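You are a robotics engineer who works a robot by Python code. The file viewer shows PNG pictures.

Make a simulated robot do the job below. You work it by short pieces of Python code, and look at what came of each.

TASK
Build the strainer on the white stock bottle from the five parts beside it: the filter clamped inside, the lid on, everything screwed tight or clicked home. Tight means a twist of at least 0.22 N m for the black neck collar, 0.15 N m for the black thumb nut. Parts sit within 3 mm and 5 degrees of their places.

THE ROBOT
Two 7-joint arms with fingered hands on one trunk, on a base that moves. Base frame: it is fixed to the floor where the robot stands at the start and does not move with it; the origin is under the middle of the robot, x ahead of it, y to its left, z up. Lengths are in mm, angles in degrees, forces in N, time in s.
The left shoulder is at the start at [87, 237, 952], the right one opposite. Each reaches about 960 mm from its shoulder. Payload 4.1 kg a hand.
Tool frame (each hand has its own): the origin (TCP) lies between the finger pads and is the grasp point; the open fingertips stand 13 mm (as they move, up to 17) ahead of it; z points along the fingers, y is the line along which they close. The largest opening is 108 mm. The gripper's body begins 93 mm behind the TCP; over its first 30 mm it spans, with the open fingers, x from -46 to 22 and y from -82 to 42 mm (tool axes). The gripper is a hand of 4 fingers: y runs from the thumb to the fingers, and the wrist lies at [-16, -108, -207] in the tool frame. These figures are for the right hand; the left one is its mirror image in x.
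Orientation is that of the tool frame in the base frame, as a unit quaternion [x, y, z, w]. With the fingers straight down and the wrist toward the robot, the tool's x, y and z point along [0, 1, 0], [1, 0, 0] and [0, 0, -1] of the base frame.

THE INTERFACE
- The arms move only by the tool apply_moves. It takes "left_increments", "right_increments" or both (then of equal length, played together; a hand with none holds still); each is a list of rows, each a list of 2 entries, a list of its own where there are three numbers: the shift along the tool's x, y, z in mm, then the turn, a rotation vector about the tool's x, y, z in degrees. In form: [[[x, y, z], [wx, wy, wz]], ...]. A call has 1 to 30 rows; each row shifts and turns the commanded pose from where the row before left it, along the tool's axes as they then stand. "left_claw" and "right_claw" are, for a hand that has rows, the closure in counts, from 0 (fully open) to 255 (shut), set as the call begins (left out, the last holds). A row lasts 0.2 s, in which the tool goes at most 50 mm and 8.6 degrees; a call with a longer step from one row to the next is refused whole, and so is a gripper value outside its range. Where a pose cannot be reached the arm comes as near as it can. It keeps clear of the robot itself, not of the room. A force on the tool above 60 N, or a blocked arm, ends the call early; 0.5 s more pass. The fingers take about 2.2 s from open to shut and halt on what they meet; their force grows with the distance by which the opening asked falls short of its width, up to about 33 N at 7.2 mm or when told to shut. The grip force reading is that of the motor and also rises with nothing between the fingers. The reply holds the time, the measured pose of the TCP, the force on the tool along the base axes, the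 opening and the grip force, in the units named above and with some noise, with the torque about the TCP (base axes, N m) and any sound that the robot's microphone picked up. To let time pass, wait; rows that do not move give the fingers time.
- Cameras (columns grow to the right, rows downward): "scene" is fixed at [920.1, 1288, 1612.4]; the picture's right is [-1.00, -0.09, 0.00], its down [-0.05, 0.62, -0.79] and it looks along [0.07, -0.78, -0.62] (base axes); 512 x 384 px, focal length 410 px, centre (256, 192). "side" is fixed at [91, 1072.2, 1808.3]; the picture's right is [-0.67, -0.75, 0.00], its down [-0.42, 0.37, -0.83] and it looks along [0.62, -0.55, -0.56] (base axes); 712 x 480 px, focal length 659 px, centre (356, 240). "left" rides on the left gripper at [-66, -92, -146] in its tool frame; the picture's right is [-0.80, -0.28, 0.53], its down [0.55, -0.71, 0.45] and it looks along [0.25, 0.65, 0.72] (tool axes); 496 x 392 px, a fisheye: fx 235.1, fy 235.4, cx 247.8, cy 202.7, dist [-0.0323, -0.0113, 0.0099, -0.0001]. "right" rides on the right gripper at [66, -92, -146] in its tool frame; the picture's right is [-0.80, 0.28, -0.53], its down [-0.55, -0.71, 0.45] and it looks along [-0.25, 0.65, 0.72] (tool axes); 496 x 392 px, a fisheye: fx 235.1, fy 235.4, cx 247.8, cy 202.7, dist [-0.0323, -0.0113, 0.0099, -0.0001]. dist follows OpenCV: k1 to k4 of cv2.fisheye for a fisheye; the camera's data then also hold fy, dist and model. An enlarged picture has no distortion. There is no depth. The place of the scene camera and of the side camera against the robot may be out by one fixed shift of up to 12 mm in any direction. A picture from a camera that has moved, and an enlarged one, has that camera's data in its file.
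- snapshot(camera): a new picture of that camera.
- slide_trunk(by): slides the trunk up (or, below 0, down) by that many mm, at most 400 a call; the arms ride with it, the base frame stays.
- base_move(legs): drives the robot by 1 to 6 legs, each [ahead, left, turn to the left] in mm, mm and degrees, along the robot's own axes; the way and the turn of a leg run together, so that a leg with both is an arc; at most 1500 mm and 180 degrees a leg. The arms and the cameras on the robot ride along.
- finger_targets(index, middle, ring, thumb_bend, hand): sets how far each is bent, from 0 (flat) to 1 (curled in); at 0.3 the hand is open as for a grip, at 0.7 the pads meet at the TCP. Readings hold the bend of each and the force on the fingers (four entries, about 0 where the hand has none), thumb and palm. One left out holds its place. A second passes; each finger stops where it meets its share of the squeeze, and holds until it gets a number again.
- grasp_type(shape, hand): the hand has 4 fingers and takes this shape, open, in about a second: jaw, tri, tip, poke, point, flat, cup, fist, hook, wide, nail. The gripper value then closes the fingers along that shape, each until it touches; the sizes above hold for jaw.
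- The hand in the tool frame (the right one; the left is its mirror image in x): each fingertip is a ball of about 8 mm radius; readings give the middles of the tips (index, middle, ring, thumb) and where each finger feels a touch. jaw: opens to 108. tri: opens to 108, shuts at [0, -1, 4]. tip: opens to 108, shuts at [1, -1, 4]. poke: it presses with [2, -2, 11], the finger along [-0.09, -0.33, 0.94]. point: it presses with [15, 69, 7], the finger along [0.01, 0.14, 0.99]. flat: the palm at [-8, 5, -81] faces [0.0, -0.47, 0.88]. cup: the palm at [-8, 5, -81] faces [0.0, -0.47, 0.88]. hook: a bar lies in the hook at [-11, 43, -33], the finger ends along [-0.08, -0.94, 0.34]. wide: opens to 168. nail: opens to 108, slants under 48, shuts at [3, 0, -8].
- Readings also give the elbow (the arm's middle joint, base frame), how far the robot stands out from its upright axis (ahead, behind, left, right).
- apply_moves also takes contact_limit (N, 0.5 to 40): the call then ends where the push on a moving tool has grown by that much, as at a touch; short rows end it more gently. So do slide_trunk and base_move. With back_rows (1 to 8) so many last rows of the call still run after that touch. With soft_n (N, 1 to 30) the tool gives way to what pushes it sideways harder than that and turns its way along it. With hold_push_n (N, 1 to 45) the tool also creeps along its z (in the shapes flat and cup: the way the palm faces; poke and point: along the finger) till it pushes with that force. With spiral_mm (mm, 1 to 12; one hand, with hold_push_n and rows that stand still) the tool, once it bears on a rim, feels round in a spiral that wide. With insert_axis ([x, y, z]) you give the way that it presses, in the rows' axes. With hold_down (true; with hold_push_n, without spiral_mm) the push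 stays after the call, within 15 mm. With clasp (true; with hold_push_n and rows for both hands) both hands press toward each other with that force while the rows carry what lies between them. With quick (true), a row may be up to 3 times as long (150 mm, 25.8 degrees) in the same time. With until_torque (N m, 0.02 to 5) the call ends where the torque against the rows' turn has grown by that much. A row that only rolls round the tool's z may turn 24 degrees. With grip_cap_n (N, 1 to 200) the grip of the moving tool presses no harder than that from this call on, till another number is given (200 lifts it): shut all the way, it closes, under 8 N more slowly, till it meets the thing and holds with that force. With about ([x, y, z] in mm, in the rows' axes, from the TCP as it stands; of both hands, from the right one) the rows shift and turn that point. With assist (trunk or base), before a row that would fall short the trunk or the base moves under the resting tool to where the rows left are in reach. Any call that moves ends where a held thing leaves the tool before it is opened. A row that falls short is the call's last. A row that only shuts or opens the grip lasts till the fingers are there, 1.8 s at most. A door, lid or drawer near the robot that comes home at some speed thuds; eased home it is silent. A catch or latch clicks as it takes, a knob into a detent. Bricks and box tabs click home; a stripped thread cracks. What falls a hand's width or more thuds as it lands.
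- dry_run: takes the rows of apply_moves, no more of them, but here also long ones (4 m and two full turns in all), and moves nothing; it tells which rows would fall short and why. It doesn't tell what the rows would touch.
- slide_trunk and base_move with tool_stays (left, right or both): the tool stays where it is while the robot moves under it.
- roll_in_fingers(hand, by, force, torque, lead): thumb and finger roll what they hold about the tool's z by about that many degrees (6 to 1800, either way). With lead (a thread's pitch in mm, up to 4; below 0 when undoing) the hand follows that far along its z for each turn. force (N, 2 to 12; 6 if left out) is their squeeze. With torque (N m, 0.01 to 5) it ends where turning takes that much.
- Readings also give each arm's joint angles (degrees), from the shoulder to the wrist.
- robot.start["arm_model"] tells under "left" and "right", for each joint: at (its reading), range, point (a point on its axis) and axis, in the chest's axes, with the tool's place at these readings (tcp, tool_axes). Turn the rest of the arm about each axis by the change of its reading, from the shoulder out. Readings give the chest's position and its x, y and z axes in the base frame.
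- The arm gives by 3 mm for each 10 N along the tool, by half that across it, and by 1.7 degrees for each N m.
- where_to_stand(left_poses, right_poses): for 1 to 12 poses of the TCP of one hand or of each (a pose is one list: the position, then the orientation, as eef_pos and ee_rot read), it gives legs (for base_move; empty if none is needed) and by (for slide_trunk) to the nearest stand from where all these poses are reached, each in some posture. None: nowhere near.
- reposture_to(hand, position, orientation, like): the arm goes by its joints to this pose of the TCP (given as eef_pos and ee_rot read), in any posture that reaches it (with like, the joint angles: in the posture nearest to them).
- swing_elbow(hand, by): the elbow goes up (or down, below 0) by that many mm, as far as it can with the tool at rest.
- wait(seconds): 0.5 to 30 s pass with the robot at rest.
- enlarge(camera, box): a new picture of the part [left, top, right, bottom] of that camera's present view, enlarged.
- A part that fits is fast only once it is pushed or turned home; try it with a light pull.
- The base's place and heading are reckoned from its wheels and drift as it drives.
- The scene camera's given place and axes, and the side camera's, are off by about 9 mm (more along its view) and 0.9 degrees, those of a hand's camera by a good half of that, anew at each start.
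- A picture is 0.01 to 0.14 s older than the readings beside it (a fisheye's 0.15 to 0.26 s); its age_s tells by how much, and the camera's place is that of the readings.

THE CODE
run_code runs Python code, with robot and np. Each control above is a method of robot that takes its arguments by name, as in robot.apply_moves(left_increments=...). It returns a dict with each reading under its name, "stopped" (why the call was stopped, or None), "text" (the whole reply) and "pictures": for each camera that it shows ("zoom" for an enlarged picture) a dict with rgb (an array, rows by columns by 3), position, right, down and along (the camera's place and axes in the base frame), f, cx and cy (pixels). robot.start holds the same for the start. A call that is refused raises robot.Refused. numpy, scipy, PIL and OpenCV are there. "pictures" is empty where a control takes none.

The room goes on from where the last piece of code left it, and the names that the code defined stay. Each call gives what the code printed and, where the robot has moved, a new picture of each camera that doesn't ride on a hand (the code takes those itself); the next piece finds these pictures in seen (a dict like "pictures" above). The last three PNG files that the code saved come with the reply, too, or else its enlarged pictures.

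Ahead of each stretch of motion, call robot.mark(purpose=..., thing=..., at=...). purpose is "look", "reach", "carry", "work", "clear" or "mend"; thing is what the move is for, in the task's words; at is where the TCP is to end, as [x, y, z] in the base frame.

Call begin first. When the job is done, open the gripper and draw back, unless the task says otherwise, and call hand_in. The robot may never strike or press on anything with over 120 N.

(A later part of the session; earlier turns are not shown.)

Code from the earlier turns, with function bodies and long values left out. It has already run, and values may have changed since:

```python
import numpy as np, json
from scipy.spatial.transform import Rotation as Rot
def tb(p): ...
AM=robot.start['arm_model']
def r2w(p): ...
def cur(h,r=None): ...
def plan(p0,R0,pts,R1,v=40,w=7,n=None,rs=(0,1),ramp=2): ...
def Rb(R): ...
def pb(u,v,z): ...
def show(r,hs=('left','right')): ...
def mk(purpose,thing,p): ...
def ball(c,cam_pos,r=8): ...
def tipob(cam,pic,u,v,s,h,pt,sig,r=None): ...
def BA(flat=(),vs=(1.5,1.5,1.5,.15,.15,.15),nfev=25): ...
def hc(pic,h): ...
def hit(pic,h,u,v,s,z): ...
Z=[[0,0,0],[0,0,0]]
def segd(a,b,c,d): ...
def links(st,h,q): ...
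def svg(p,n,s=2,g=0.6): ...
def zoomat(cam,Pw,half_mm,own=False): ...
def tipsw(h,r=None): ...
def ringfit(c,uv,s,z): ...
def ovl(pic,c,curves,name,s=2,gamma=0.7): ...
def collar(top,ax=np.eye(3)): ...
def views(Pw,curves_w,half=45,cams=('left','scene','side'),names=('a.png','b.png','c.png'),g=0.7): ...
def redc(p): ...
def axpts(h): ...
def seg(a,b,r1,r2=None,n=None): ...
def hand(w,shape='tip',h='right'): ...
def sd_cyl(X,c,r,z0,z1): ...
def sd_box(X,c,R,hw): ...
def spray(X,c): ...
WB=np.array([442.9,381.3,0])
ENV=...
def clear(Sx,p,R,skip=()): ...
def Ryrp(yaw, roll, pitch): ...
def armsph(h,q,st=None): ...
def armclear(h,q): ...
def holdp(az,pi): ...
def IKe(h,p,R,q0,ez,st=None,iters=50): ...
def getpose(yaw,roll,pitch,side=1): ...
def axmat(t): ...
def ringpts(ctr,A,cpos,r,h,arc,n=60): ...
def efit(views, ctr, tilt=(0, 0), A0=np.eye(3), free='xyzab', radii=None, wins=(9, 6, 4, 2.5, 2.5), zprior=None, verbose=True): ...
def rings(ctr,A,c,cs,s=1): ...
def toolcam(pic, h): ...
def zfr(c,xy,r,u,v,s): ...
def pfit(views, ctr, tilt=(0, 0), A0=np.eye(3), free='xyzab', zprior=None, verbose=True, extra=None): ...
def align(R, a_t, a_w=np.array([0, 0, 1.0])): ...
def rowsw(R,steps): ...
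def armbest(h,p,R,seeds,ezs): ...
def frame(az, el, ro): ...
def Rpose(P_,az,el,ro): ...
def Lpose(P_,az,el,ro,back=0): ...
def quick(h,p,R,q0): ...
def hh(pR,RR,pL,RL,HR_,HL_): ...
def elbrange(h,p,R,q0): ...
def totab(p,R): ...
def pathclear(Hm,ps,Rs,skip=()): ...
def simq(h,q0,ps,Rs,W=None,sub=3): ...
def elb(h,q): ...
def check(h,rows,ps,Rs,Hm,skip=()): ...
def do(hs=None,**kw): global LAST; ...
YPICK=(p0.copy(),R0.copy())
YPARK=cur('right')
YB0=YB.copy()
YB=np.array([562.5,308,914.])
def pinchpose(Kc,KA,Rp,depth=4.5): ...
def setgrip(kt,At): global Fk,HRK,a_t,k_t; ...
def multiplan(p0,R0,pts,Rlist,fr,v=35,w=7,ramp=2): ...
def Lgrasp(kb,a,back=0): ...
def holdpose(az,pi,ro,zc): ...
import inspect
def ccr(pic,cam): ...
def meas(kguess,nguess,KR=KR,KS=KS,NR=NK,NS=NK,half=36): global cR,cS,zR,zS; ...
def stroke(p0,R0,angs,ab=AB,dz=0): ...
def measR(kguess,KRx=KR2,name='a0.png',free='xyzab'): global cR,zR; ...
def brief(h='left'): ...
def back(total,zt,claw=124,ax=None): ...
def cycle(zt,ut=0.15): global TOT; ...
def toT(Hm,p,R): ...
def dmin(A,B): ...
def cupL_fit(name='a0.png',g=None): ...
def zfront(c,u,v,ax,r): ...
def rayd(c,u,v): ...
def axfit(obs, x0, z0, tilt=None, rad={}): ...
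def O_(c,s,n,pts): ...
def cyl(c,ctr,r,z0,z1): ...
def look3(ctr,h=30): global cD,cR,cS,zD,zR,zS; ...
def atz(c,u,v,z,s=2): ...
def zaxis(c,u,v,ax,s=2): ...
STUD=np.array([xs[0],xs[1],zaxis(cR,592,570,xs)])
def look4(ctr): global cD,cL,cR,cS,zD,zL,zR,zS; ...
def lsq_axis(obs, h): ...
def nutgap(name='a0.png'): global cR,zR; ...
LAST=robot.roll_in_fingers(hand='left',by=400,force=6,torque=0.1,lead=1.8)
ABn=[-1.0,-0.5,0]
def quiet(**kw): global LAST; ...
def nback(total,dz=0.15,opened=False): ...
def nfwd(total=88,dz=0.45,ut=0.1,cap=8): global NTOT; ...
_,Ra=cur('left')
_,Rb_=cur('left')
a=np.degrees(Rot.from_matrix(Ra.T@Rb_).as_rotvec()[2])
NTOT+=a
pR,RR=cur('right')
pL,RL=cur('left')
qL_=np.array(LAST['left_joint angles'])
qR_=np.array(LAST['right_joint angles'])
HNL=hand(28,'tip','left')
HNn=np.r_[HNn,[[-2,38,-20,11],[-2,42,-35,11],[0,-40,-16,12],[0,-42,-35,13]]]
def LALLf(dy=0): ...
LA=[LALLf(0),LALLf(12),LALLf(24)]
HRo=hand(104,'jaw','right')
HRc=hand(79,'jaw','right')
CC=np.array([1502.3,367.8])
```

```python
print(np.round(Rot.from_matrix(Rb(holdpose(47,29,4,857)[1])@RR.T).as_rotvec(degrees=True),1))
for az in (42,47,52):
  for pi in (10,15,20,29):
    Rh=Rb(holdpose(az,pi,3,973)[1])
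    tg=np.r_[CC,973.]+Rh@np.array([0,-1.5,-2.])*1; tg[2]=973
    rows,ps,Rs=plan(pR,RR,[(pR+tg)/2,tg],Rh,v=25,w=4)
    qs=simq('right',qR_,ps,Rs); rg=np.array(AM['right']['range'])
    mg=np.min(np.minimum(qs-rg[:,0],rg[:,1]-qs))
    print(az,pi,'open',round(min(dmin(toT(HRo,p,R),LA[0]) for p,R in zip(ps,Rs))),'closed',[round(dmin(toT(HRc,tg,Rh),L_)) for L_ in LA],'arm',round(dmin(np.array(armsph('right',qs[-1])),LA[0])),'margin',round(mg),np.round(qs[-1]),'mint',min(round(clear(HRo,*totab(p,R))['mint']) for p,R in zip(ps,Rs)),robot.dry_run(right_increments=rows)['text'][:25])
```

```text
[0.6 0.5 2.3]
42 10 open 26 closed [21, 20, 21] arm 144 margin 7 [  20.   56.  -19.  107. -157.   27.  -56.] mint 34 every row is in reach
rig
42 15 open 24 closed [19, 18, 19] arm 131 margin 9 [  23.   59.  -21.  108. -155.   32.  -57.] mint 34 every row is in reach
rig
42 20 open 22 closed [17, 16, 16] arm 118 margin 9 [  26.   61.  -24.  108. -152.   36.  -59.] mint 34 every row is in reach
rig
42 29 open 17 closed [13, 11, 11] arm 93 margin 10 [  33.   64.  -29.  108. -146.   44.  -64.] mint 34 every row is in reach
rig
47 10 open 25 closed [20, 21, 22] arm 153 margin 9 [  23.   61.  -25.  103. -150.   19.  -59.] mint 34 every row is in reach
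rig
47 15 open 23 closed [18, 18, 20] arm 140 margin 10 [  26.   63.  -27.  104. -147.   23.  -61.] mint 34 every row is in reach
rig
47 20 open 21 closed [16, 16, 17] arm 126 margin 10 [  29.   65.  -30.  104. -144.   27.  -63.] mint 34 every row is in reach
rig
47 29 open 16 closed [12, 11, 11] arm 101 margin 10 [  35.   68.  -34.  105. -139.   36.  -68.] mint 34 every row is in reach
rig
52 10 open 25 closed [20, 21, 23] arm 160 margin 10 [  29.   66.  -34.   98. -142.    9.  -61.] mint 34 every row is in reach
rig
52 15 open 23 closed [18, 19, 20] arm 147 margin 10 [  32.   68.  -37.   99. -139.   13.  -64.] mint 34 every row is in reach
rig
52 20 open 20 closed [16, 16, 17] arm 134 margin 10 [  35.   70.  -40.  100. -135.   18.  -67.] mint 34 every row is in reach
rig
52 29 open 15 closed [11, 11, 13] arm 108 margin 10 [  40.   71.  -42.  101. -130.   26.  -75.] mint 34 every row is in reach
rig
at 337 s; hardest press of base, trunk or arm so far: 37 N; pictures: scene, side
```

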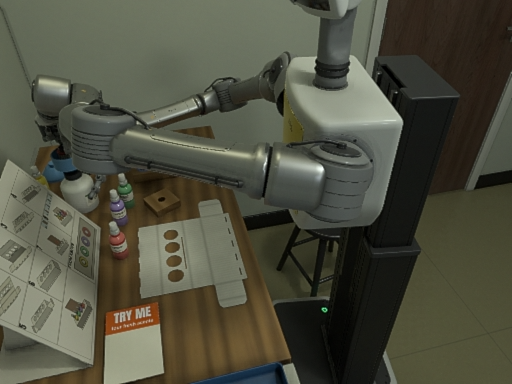

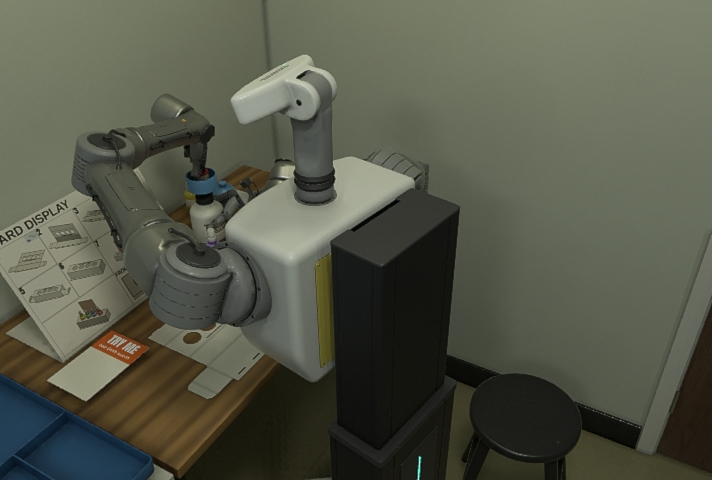

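```python
Rh=Rb(holdpose(46,13,2,973)[1])
tg=np.r_[CC,973.]+Rh@np.array([0,-1.0,-2.]); tg[2]=973.5
rows,ps,Rs=plan(pR,RR,[(pR+tg)/2,tg],Rh,v=24,w=4,rs=(0.15,0.95))
check('right',rows,ps,Rs,HRo)
print([round(dmin(toT(HRo,p,R),LA[0])) for p,R in zip(ps,Rs)])
mk('reach','blue cup',tg)
do(right_increments=[[[0,0,-0.2],[0,0,0]],[[0,0,0.2],[0,0,0]]]+rows,right_claw=12)
show(LAST,('left',))
p,R=cur('right'); print('tips z',[round((p+R@np.array(t))[2],1) for t in LAST['right_fingertips']],'cup centre in tool',R.T@(np.r_[CC,p[2]]-p))
hr=robot.snapshot(camera='right')['pictures']['right']; svg(hr,'a0.png',2,0.6)
zD=zoomat('side',r2w(np.array([1500,367,975.])),90); cD=ccr(zD,'side'); svg(zD,'a2.png',1.5,0.6)
```

```text
right 8 rows; hand {'table': 15, 'white': 3, 'yellow': 49, 'mint': 34, 'violet': 60, 'cup': 53, 'rack': 42} arm ('cup', 55) margin 10 q [  24.   61.  -25.  104. -151.   23.  -59.] elb [ -79.  158. 1025.] | every row is in reach
[94, 93, 86, 77, 65, 50, 36, 27, 23]
t 340.2 stopped None
  > right joints allow a turn about the tool's z of: [360.0, -150.0]
  > hardest press of base, trunk or arm so far: 37 N
right pos [1501.5  366.1  973. ] tab [444.77 375.9  973.  ] yaw -44.4 z [0.402, 0.889, -0.221] F [0.2, -0.7, -0.3] T [0.0, 0.01, 0.01] w 102.8 gf 0.1
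   q [22.1, 58.6, -21.4, 102.8, -145.8, 22.4, -67.1] elb [ -81.  168. 1009.] tips [[8.5, 58.9, 3.6], [-10.5, 58.9, 3.9], [-27.1, 59.9, 0.4], [-6.1, -59.8, 3.4]] ff [0.1, 0.0, 0.0, 0.0, 0.0, 0.0]
   meas-cmd [-0.3  -1.12 -2.36] [-0.27 -0.25 -2.17]
t 340.2 stopped None
  > right joints allow a turn about the tool's z of: [360.0, -150.0]
  > hardest press of base, trunk or arm so far: 37 N
left pos [1501.7  369.   998.7] tab [445.92 378.57 998.7 ] yaw -63.0 z [0.01, 0.007, -1.0] F [-0.3, -0.3, 0.9] T [-0.04, -0.02, 0.04] w 22.4 gf 8.6
   q [101.2, 9.1, -89.9, 64.6, 87.4, -42.8, 28.8] elb [ 270.  799. 1257.] tips [[-1.8, 18.0, -7.0], [8.8, -1.9, -62.8], [26.9, -5.3, -71.1], [-0.1, -19.3, -9.0]] ff [7.0, 0.0, 0.1, 0.1, 7.1, 0.0]
tips z [np.float64(978.1), np.float64(959.5), np.float64(944.1), np.float64(968.7)] cup centre in tool [0.42 0.01 1.83]
at 340 s; hardest press of base, trunk or arm so far: 37 N; pictures: scene, side, a0.png, a2.png
```

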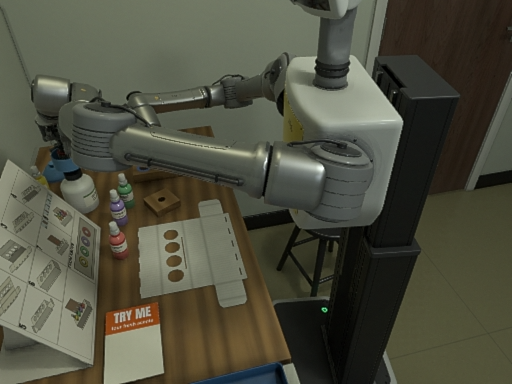

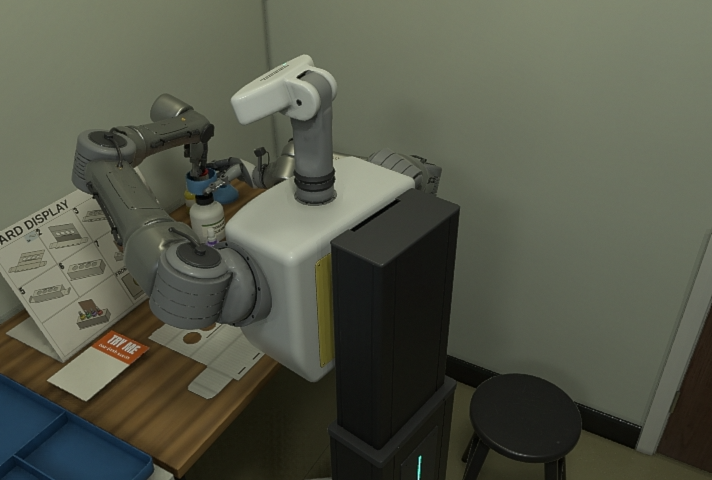

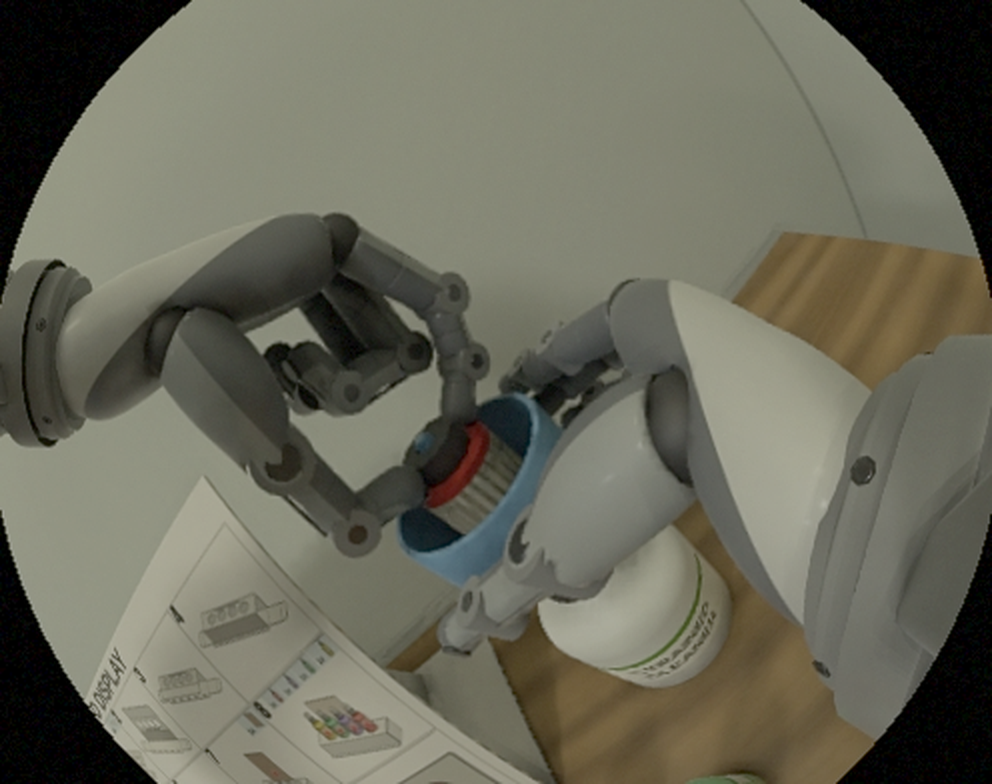

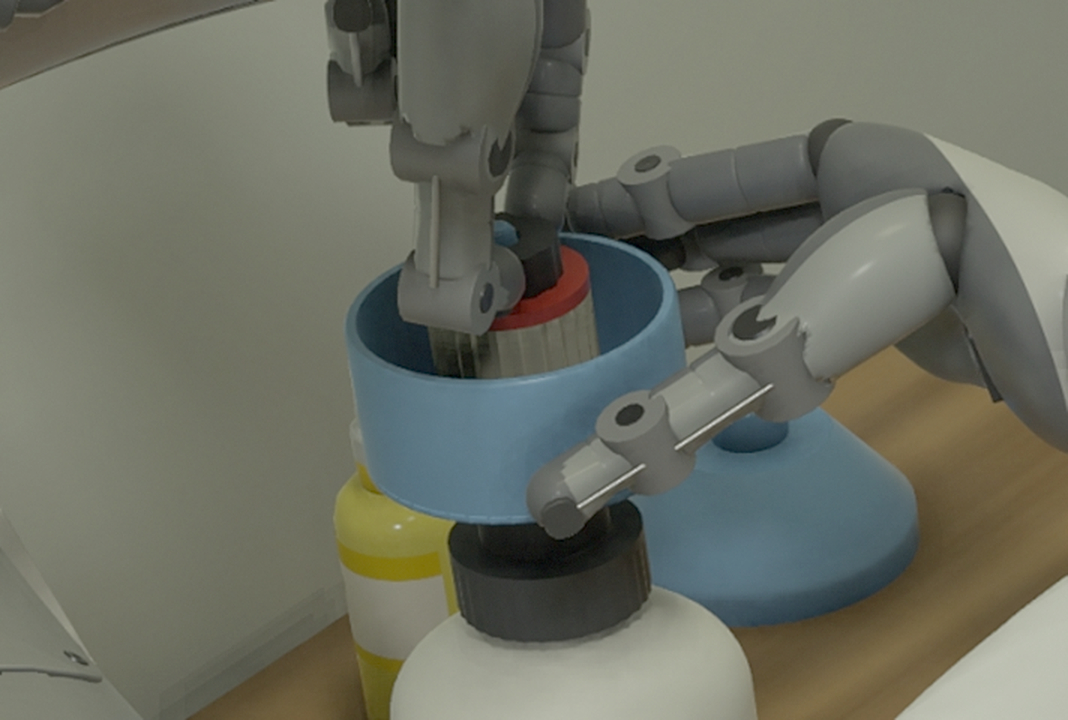

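```python
LAST=robot.finger_targets(index=0.62,middle=0.62,thumb_bend=0.62,hand='right'); show(LAST)
print(LAST['right_touch'],LAST['right_bend'])
```

```text
t 341.5 stopped None
  > hardest press of base, trunk or arm so far: 37 N
left pos [1502.   369.   998.8] tab [446.21 378.47 998.8 ] yaw -63.0 z [0.011, 0.009, -1.0] F [1.7, -0.2, 0.2] T [0.02, -0.02, -0.04] w 21.1 gf 16.2
   q [101.2, 9.1, -89.9, 64.5, 87.5, -42.9, 28.7] elb [ 268.  798. 1254.] tips [[-2.3, 19.2, -6.6], [8.8, -1.9, -62.8], [26.9, -5.3, -71.1], [-0.3, -19.3, -10.0]] ff [14.7, 0.0, 0.0, 0.0, 13.1, 0.0]
right pos [1500.   366.3  973.6] tab [443.42 376.59 973.6 ] yaw -44.4 z [0.402, 0.889, -0.221] F [-0.8, 0.1, -0.1] T [0.0, -0.01, 0.04] w 76.1 gf 9.1
   q [22.0, 58.5, -21.3, 102.9, -145.9, 22.5, -67.0] elb [ -85.  173. 1010.] tips [[11.9, 46.7, 6.8], [-7.8, 47.0, 4.6], [-27.1, 59.9, 0.4], [-4.5, -43.6, 5.1]] ff [4.8, 3.7, 0.1, 0.0, 10.0, 0.0]
[[11.8, 40.2, 3.7], [-9.3, 40.9, 5.4], None, [-4.0, -36.3, 2.6]] [0.39, 0.4, 0.32, 0.35]
at 341 s; hardest press of base, trunk or arm so far: 37 N; pictures: scene, side
```

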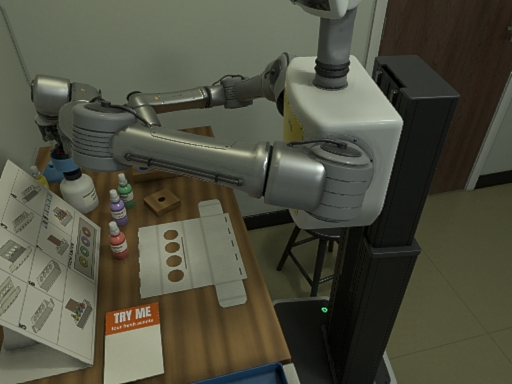

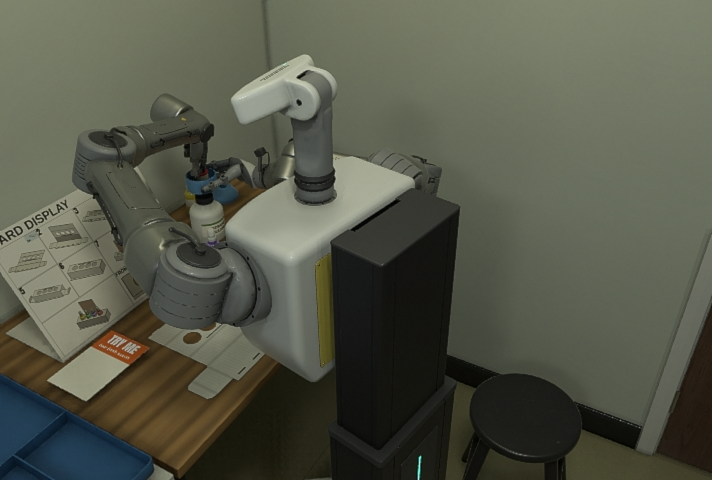

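```python
mk('work','black thumb nut',cur('left')[0])
zR0=zoomat('right',STUD+[0,0,-14],32); svg(zR0,'a1.png',2,0.6)
_,Ra=cur('left')
quiet(left_increments=[[[0,0,0],[0,0,1.2]]]*19,about=ABn,until_torque=0.23)
_,Rb_=cur('left'); a=np.degrees(Rot.from_matrix(Ra.T@Rb_).as_rotvec()[2]); NTOT+=a
print('turned',a,LAST['left_ft_torque'],LAST['right_ft_torque'],LAST['left_finger forces'],LAST['left_touch'],LAST['right_finger forces'])
zR1=zoomat('right',STUD+[0,0,-14],32); svg(zR1,'a0.png',2,0.6)
```

```text
t 347.8 axis [1502.8  367.1  998.6] yaw -85.4 F [-3.4, 0.7, -0.6] Tz 0.15 RTz -0.19 w 20.7 gf 17.8 None []
turned 22.39232647178033 [0.01, -0.02, 0.15] [-0.01, 0.11, -0.19] [13.9, 0.0, 0.0, 0.0, 17.7, 0.1] [[1.5, 13.5, -5.4], None, None, [2.2, -13.1, -6.7]] [5.4, 5.2, 0.0, 0.1, 8.3, 0.0]
at 348 s; hardest press of base, trunk or arm so far: 37 N; pictures: scene, side, a1.png, a0.png
```

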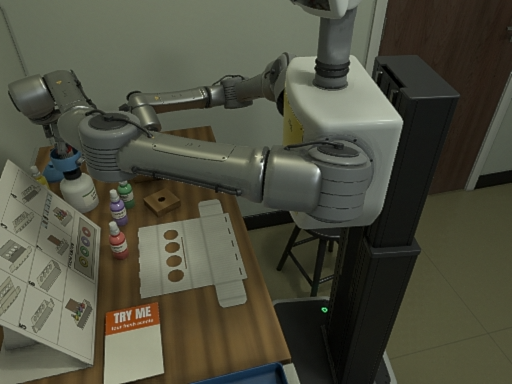

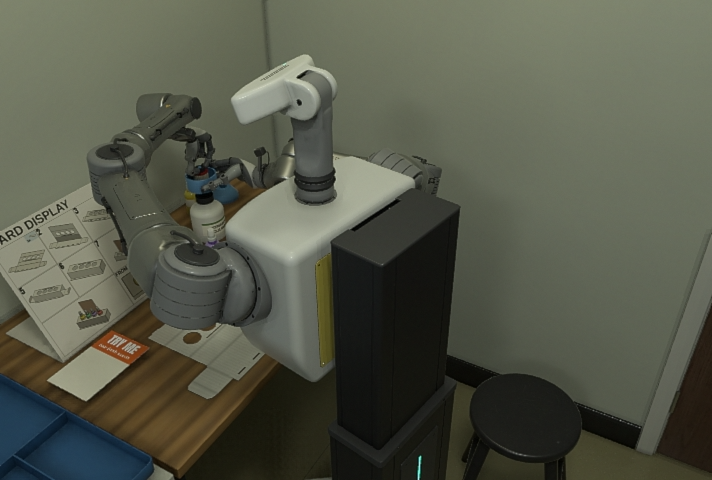

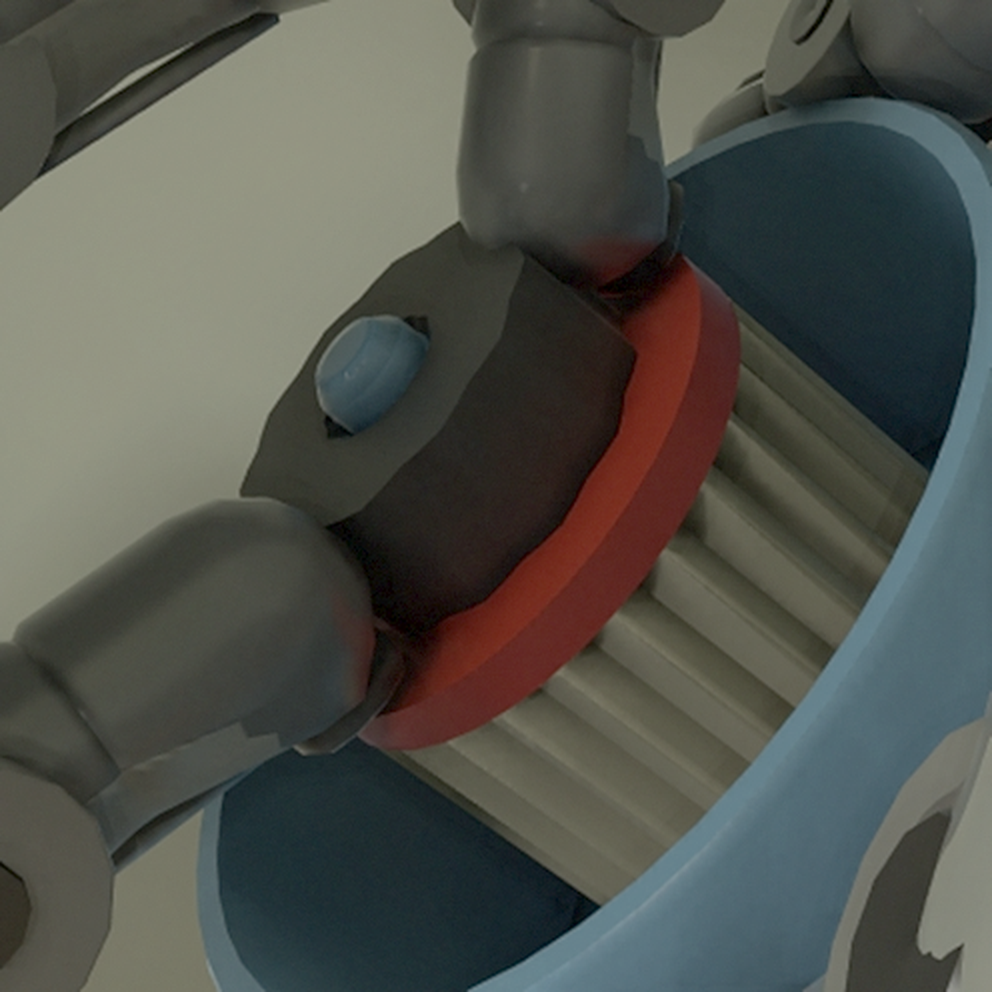

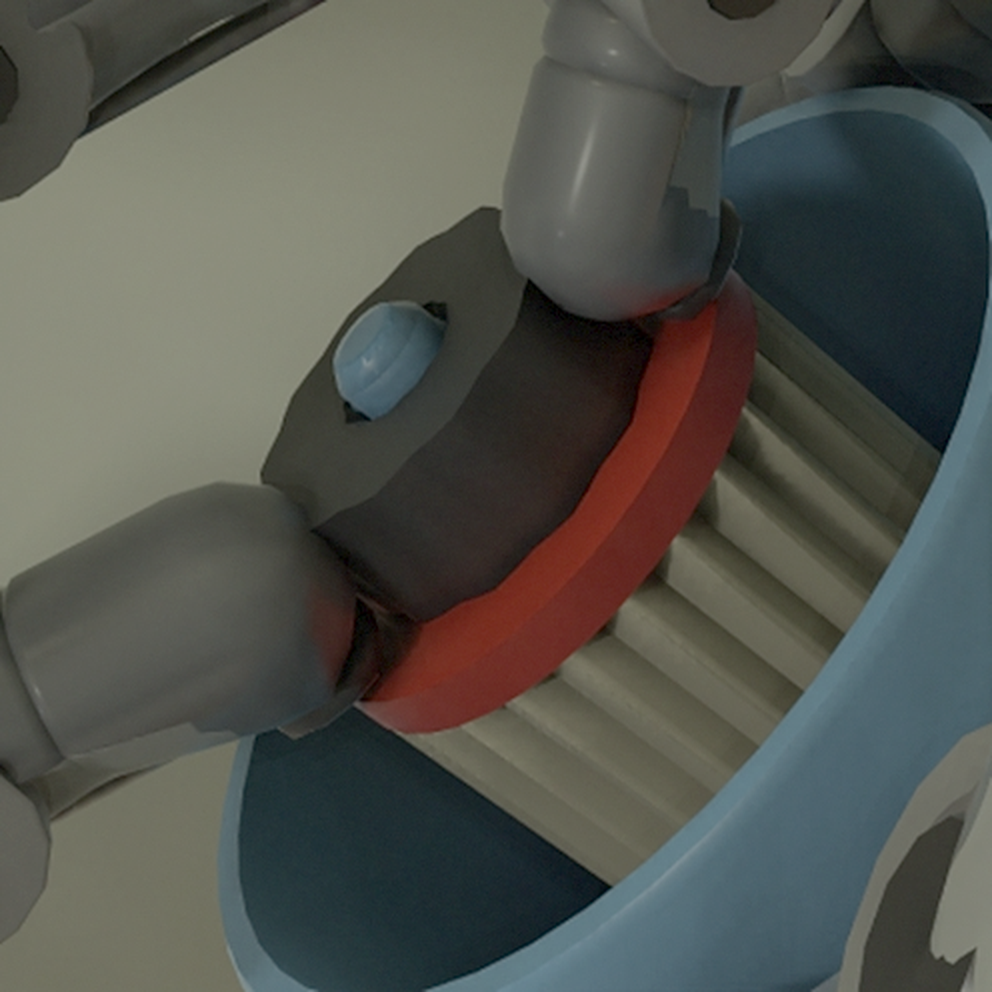

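```python
pR,RR=cur('right'); pL,RL=cur('left'); qL_=np.array(LAST['left_joint angles'])
RALL=np.r_[toT(HRc,pR,RR),np.array(armsph('right',np.array(LAST['right_joint angles'])))]
print([round(dmin(LALLf(a),RALL)) for a in (0,-15,-30,-40)])
rows=[Z]+[[[0,0,0],[0,0,a]] for a in (-8,-14,-10)]
t=robot.dry_run(left_increments=rows)['text']; print(t[:100])
if 'every row' in t and dmin(LALLf(-32),RALL)>10:
    quiet(left_increments=rows,left_claw=173,about=ABn)
    quiet(left_increments=[Z,Z],left_claw=255,grip_cap_n=30)
    print(LAST['left_finger forces'],LAST['left_touch'])
    zR0=zoomat('right',STUD+[0,0,-14],32); svg(zR0,'a1.png',2,0.6)
```

```text
[19, 18, 19, 20]
every row is in reach
left fingertips at the last pose, as now bent (base frame): [[1518.0, 356.0, 1
t 349.9 axis [1502.9  367.7  999.1] yaw -53.6 F [0.1, 0.3, 0.5] Tz -0.02 RTz 0.05 w 35.4 gf 0.1 None []
t 351.6 axis [1502.4  367.5  999.1] yaw -54.1 F [0.6, 0.0, 0.6] Tz -0.09 RTz 0.09 w 21.0 gf 29.7 None []
[26.2, 0.1, 0.0, 0.0, 24.9, 0.0] [[0.9, 14.8, -5.0], None, None, [3.3, -12.2, -4.3]]
at 352 s; hardest press of base, trunk or arm so far: 37 N; pictures: scene, side, a1.png
```

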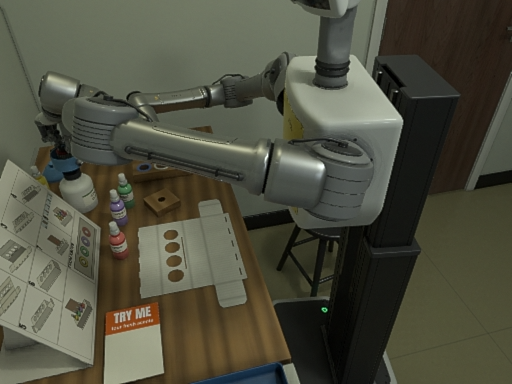

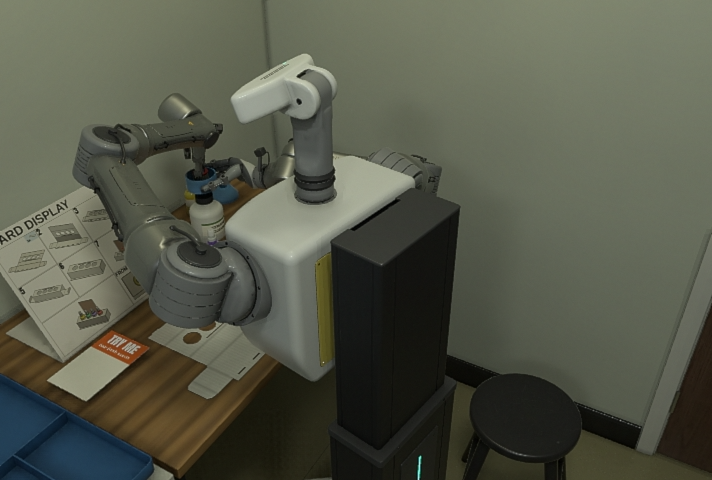

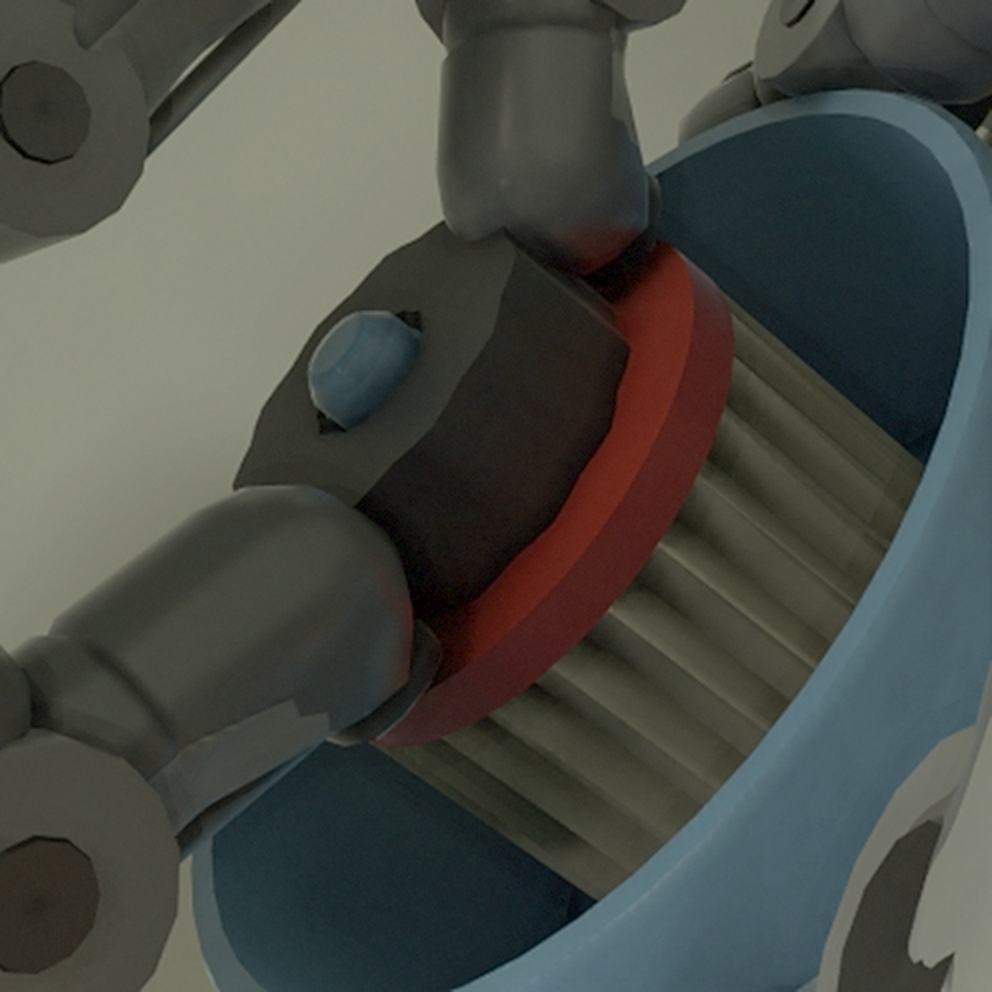

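```python
_,Ra=cur('left')
quiet(left_increments=[[[0,0,0],[0,0,1.2]]]*16,about=ABn,until_torque=0.33)
_,Rb_=cur('left'); a=np.degrees(Rot.from_matrix(Ra.T@Rb_).as_rotvec()[2]); NTOT+=a
print('turned',a,LAST['left_ft_torque'],LAST['right_ft_torque'],LAST['left_finger forces'],LAST['left_touch'],LAST['right_finger forces'])
zR1=zoomat('right',STUD+[0,0,-14],32); svg(zR1,'a0.png',2,0.6)
```

```text
t 354.3 axis [1501.2  367.8  998.9] yaw -60.6 F [1.0, -1.4, -0.8] Tz 0.2 RTz -0.16 w 20.0 gf 30.0 stopped in row 8 (left hand): the torque grew by the amount asked; the commanded pose is now the measured one []
turned 6.510553321470391 [-0.02, 0.0, 0.2] [-0.02, 0.01, -0.16] [27.0, 0.1, 0.0, 0.1, 25.7, 0.1] [[0.6, 14.5, -4.1], None, None, [3.1, -11.5, -2.9]] [4.3, 4.4, 0.0, 0.0, 10.1, 0.0]
at 354 s; hardest press of base, trunk or arm so far: 37 N; pictures: scene, side, a0.png
```

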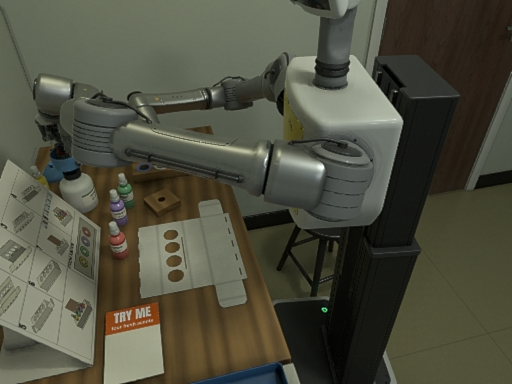

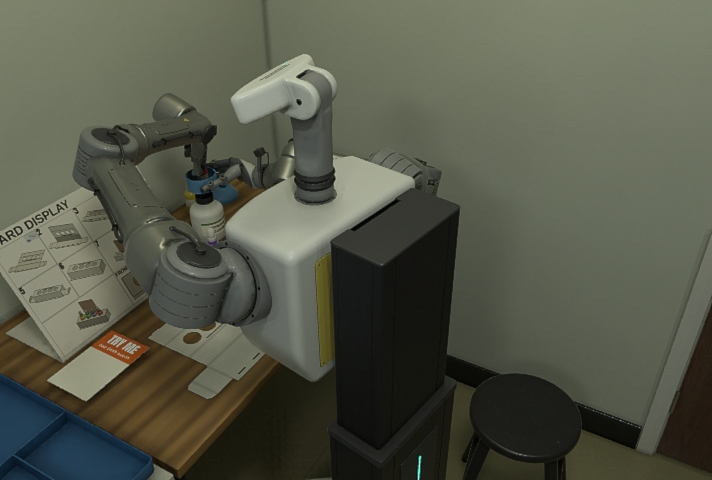

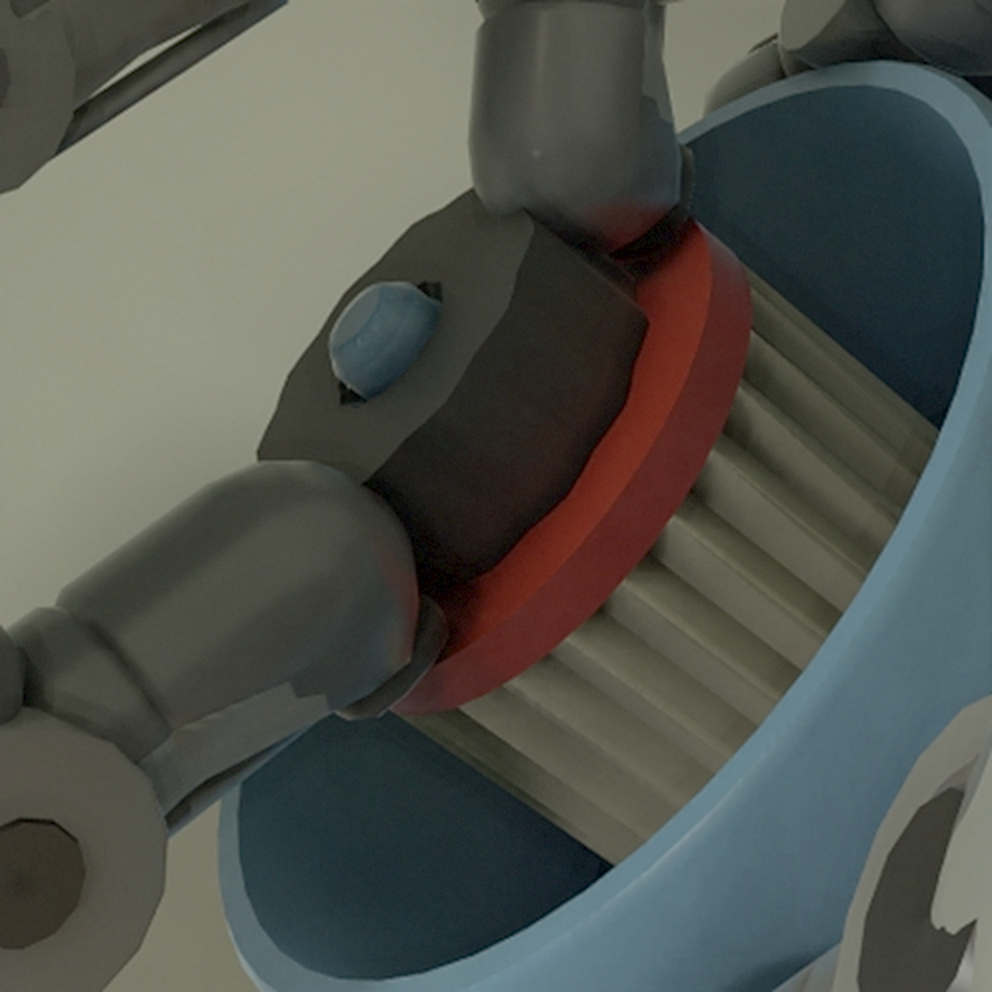

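```python
_,Ra=cur('left')
quiet(left_increments=[[[0,0,0],[0,0,0.7]]]*2+[Z,Z],about=ABn)
print(LAST['left_ft_torque'],LAST['right_ft_torque'],LAST['left_finger forces'],LAST['left_touch'],LAST['right_finger forces'])
zR1=zoomat('right',STUD+[0,0,-14],32); svg(zR1,'a0.png',2,0.6)
```

```text
t 355.6 axis [1501.   367.3  999.4] yaw -61.6 F [-0.6, -0.5, -0.7] Tz 0.33 RTz -0.29 w 20.0 gf 30.2 None []
[0.0, 0.0, 0.33] [-0.01, 0.0, -0.29] [26.6, 0.0, 0.0, 0.0, 26.8, 0.0] [[1.5, 13.9, -4.0], None, None, [3.3, -11.7, -2.7]] [5.0, 4.7, 0.0, 0.1, 9.8, 0.0]
at 356 s; hardest press of base, trunk or arm so far: 37 N; pictures: scene, side, a0.png
```

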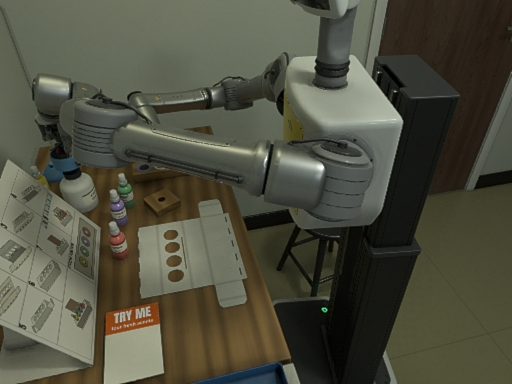

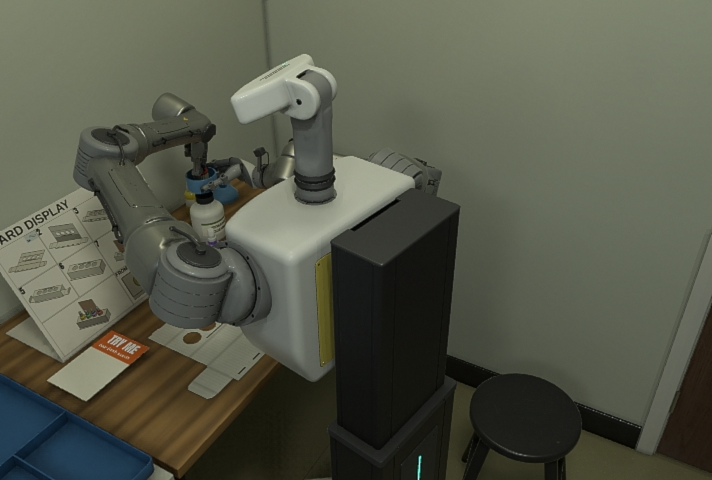

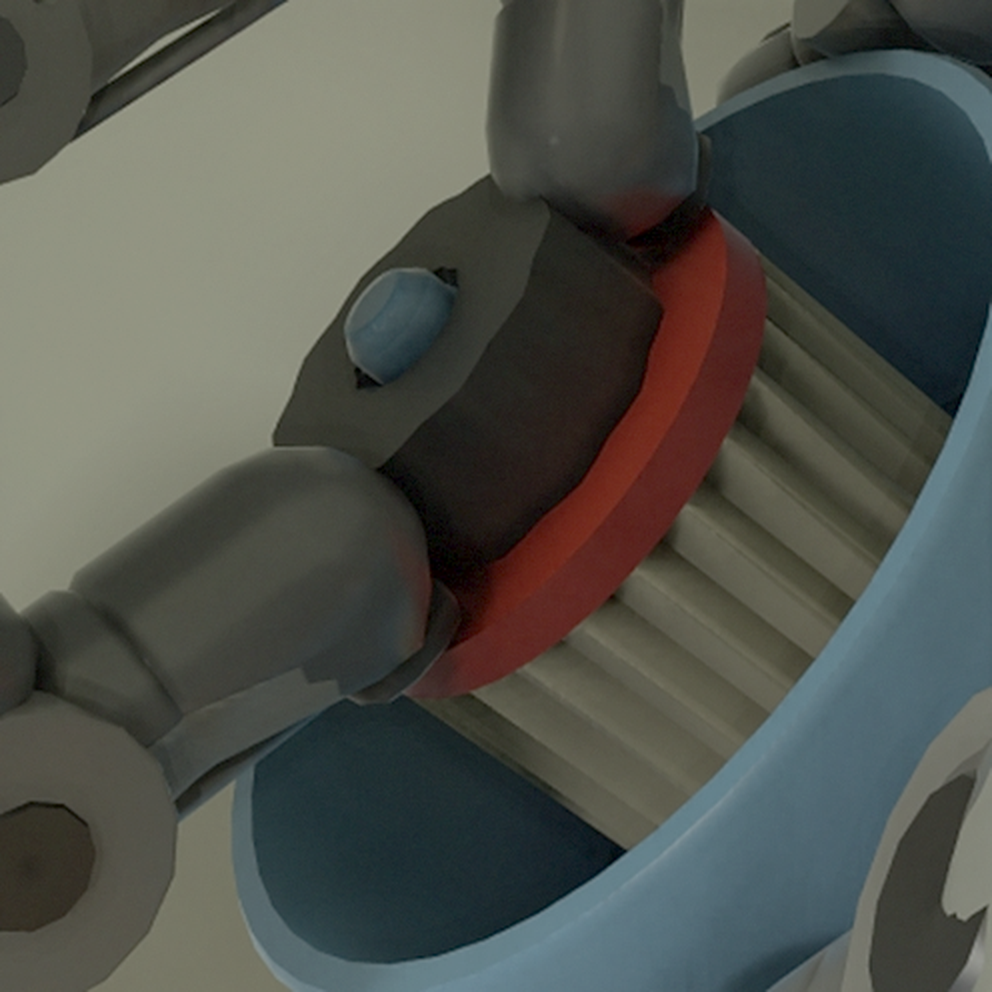

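```python
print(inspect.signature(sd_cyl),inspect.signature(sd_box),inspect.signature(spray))
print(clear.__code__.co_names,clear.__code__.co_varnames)
print({k:(type(v).__name__, getattr(getattr(v,'__code__',None),'co_names',None), getattr(getattr(v,'__code__',None),'co_consts',None)) for k,v in ENV.items()})
print('WB',WB,'YB',YB,'YB0',YB0,'YPARK',YPARK,'YPICK',YPICK)
print(np.round(Ryrp(-15,10,12),3))
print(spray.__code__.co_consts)
```

```text
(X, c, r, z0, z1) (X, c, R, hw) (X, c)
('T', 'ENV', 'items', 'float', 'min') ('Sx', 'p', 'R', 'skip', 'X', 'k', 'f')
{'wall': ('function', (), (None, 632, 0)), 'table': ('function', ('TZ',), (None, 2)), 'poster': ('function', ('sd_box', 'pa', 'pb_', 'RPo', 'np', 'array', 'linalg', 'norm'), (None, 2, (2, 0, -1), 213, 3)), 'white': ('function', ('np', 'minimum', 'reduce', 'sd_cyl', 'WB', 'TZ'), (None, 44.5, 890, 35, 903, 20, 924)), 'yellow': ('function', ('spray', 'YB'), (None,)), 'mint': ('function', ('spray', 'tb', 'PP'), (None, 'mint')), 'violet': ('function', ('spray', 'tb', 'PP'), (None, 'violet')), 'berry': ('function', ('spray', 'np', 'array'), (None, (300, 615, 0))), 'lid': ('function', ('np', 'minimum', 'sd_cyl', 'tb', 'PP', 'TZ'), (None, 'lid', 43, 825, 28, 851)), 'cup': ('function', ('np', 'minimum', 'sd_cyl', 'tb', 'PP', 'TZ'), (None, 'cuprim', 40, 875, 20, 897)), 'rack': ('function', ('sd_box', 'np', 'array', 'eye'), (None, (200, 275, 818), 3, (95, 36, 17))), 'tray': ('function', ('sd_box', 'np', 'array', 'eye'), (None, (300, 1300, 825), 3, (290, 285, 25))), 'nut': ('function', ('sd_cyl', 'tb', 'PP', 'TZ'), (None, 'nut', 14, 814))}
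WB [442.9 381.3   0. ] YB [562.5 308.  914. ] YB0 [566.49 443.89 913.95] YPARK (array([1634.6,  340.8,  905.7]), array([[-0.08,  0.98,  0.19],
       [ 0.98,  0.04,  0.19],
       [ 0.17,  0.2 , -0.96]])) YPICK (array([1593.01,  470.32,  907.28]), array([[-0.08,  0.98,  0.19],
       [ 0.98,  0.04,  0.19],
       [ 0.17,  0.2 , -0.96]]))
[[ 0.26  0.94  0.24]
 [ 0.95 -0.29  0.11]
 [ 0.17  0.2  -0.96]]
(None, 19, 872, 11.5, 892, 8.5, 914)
at 356 s; hardest press of base, trunk or arm so far: 37 N; pictures: none, as the robot has not moved
```

```python
WB=np.array(tb(r2w(np.r_[CC,0.]))); print(WB)
ENV['cup']=lambda X: np.minimum.reduce([sd_cyl(X,WB,40,945,991),sd_cyl(X,WB,20,945,998),sd_cyl(X,WB,14,945,1012),sd_cyl(X,WB,24,900,945)])
ENV['block']=lambda X: sd_cyl(X,np.array([216,443,0.]),58,800,828)
ENV.pop('nut',None)
HY=hand(32,'tri','right'); HYc=hand(17,'tri','right')
res=[]
vs=np.linspace(308,444,8)
for yaw in (5,-5,-15,-25,-35,-45,-55):
  for ro in (-10,0,10,20,30):
    for pi in (-10,0,10,20,30):
        R=Ryrp(yaw,ro,pi); best={}
        for v in vs:
            c=clear(HY,np.array([562.5+(v-308)/136*4,v,909.]),R,skip=('yellow',))
            for k,x in c.items(): best[k]=min(best.get(k,999),x)
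        res.append((round(min(best['wall'],best['poster'],best['cup'],best['white'])),yaw,ro,pi,{k:round(best[k]) for k in('wall','poster','cup','white')}))
res.sort(key=lambda x:-x[0])
for r in res[:14]: print(r)
R=Ryrp(-15,10,12); print([ {k:round(x) for k,x in clear(HY,np.array([562.5+(v-308)/136*4,v,909.]),R,skip=('yellow',)).items() if x<40} for v in vs])
```

```text
[446.09 377.23   0.  ]
(10, -35, 20, -10, {'wall': 14, 'poster': 24, 'cup': 10, 'white': 46})
(9, -15, 10, 0, {'wall': 10, 'poster': 40, 'cup': 9, 'white': 42})
(8, 5, -10, 0, {'wall': 8, 'poster': 17, 'cup': 18, 'white': 43})
(8, -5, 10, 0, {'wall': 8, 'poster': 49, 'cup': 12, 'white': 42})
(8, -25, 0, 0, {'wall': 8, 'poster': 11, 'cup': 18, 'white': 44})
(8, -25, 10, 0, {'wall': 14, 'poster': 29, 'cup': 8, 'white': 43})
(8, -35, 10, 0, {'wall': 18, 'poster': 16, 'cup': 8, 'white': 44})
(7, 5, 0, 0, {'wall': 7, 'poster': 37, 'cup': 19, 'white': 43})
(7, -5, 0, 0, {'wall': 7, 'poster': 30, 'cup': 17, 'white': 42})
(7, -45, 20, -10, {'wall': 22, 'poster': 17, 'cup': 7, 'white': 48})
(6, 5, 10, 0, {'wall': 6, 'poster': 57, 'cup': 17, 'white': 43})
(6, -5, -10, 0, {'wall': 6, 'poster': 8, 'cup': 18, 'white': 43})
(6, -15, 0, 0, {'wall': 6, 'poster': 21, 'cup': 16, 'white': 43})
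(6, -25, 20, -10, {'wall': 6, 'poster': 33, 'cup': 14, 'white': 45})
[{'wall': 27, 'cup': 18}, {'wall': 27, 'cup': 10}, {'wall': 26, 'white': 38, 'cup': -3}, {'wall': 25, 'white': 35, 'cup': -11}, {'wall': 25, 'white': 37, 'cup': -14}, {'wall': 24, 'cup': -13}, {'wall': 24, 'cup': -7}, {'wall': 23, 'poster': 37, 'cup': 3}]
at 356 s; hardest press of base, trunk or arm so far: 37 N; pictures: none, as the robot has not moved
```

```python
res=[]
for yaw in (0,-5,-10,-15,-20,-25,-30,-35):
  for ro in (0,5,10,15,20,25):
    for pi in (-5,0,4,8,12,16):
        R=Ryrp(yaw,ro,pi); best={}
        for (u,v) in ((562.5,308),(566.5,444)):
          for z in (906,930,960,990):
            c=clear(HY,np.array([u,v,z]),R,skip=('yellow',))
            for k,x in c.items(): best[k]=min(best.get(k,999),x)
        res.append((round(min(best['wall'],best['poster'],best['cup'],best['white']),1),yaw,ro,pi,{k:round(best[k]) for k in('wall','poster','cup','white')}))
res.sort(key=lambda x:-x[0])
for r in res[:12]: print(r)
_,yaw,ro,pi,_=res[0]; R=Ryrp(yaw,ro,pi)
for z in (910,930,950,970,990,1010):
    print(z,[round(clear(HY,np.array([562.5+(v-308)/136*4,v,z]),R,skip=('yellow',))['cup']) for v in vs])
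zS=zoomat('scene',r2w(pb(562,308,880)),75); cS=ccr(zS,'scene')
yb=pb(562.5,308,914)
ovl(zS,cS,rings(yb,np.eye(3),cS,[(8.5,0,(0,360)),(19,-50,(-90,90))]),'a0.png',2,0.7)
```

```text
(18.2, -30, 10, 4, {'wall': 20, 'poster': 24, 'cup': 18, 'white': 52})
(17.9, -15, 0, 8, {'wall': 18, 'poster': 19, 'cup': 18, 'white': 53})
(17.5, -35, 10, 4, {'wall': 22, 'poster': 17, 'cup': 20, 'white': 52})
(16.6, -20, 5, 8, {'wall': 19, 'poster': 23, 'cup': 17, 'white': 52})
(16.3, -25, 5, 8, {'wall': 20, 'poster': 17, 'cup': 16, 'white': 51})
(16.1, -35, 15, -5, {'wall': 16, 'poster': 18, 'cup': 18, 'white': 56})
(16.0, -25, 5, 4, {'wall': 16, 'poster': 19, 'cup': 25, 'white': 53})
(15.9, -30, 10, 0, {'wall': 16, 'poster': 21, 'cup': 22, 'white': 54})
(15.3, -25, 10, 4, {'wall': 19, 'poster': 29, 'cup': 15, 'white': 53})
(14.9, -20, 5, 4, {'wall': 15, 'poster': 25, 'cup': 22, 'white': 54})
(14.6, -35, 10, 0, {'wall': 18, 'poster': 15, 'cup': 24, 'white': 54})
(14.5, -10, 0, 8, {'wall': 18, 'poster': 24, 'cup': 14, 'white': 54})
910 [26, 15, 4, 2, 1, 5, 14, 21]
930 [37, 27, 20, 18, 17, 19, 28, 37]
950 [39, 29, 23, 22, 25, 33, 43, 50]
970 [45, 36, 31, 29, 33, 40, 48, 54]
990 [51, 42, 37, 36, 39, 46, 56, 63]
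1010 [58, 50, 46, 45, 47, 53, 62, 74]
at 356 s; hardest press of base, trunk or arm so far: 37 N; pictures: a0.png
```

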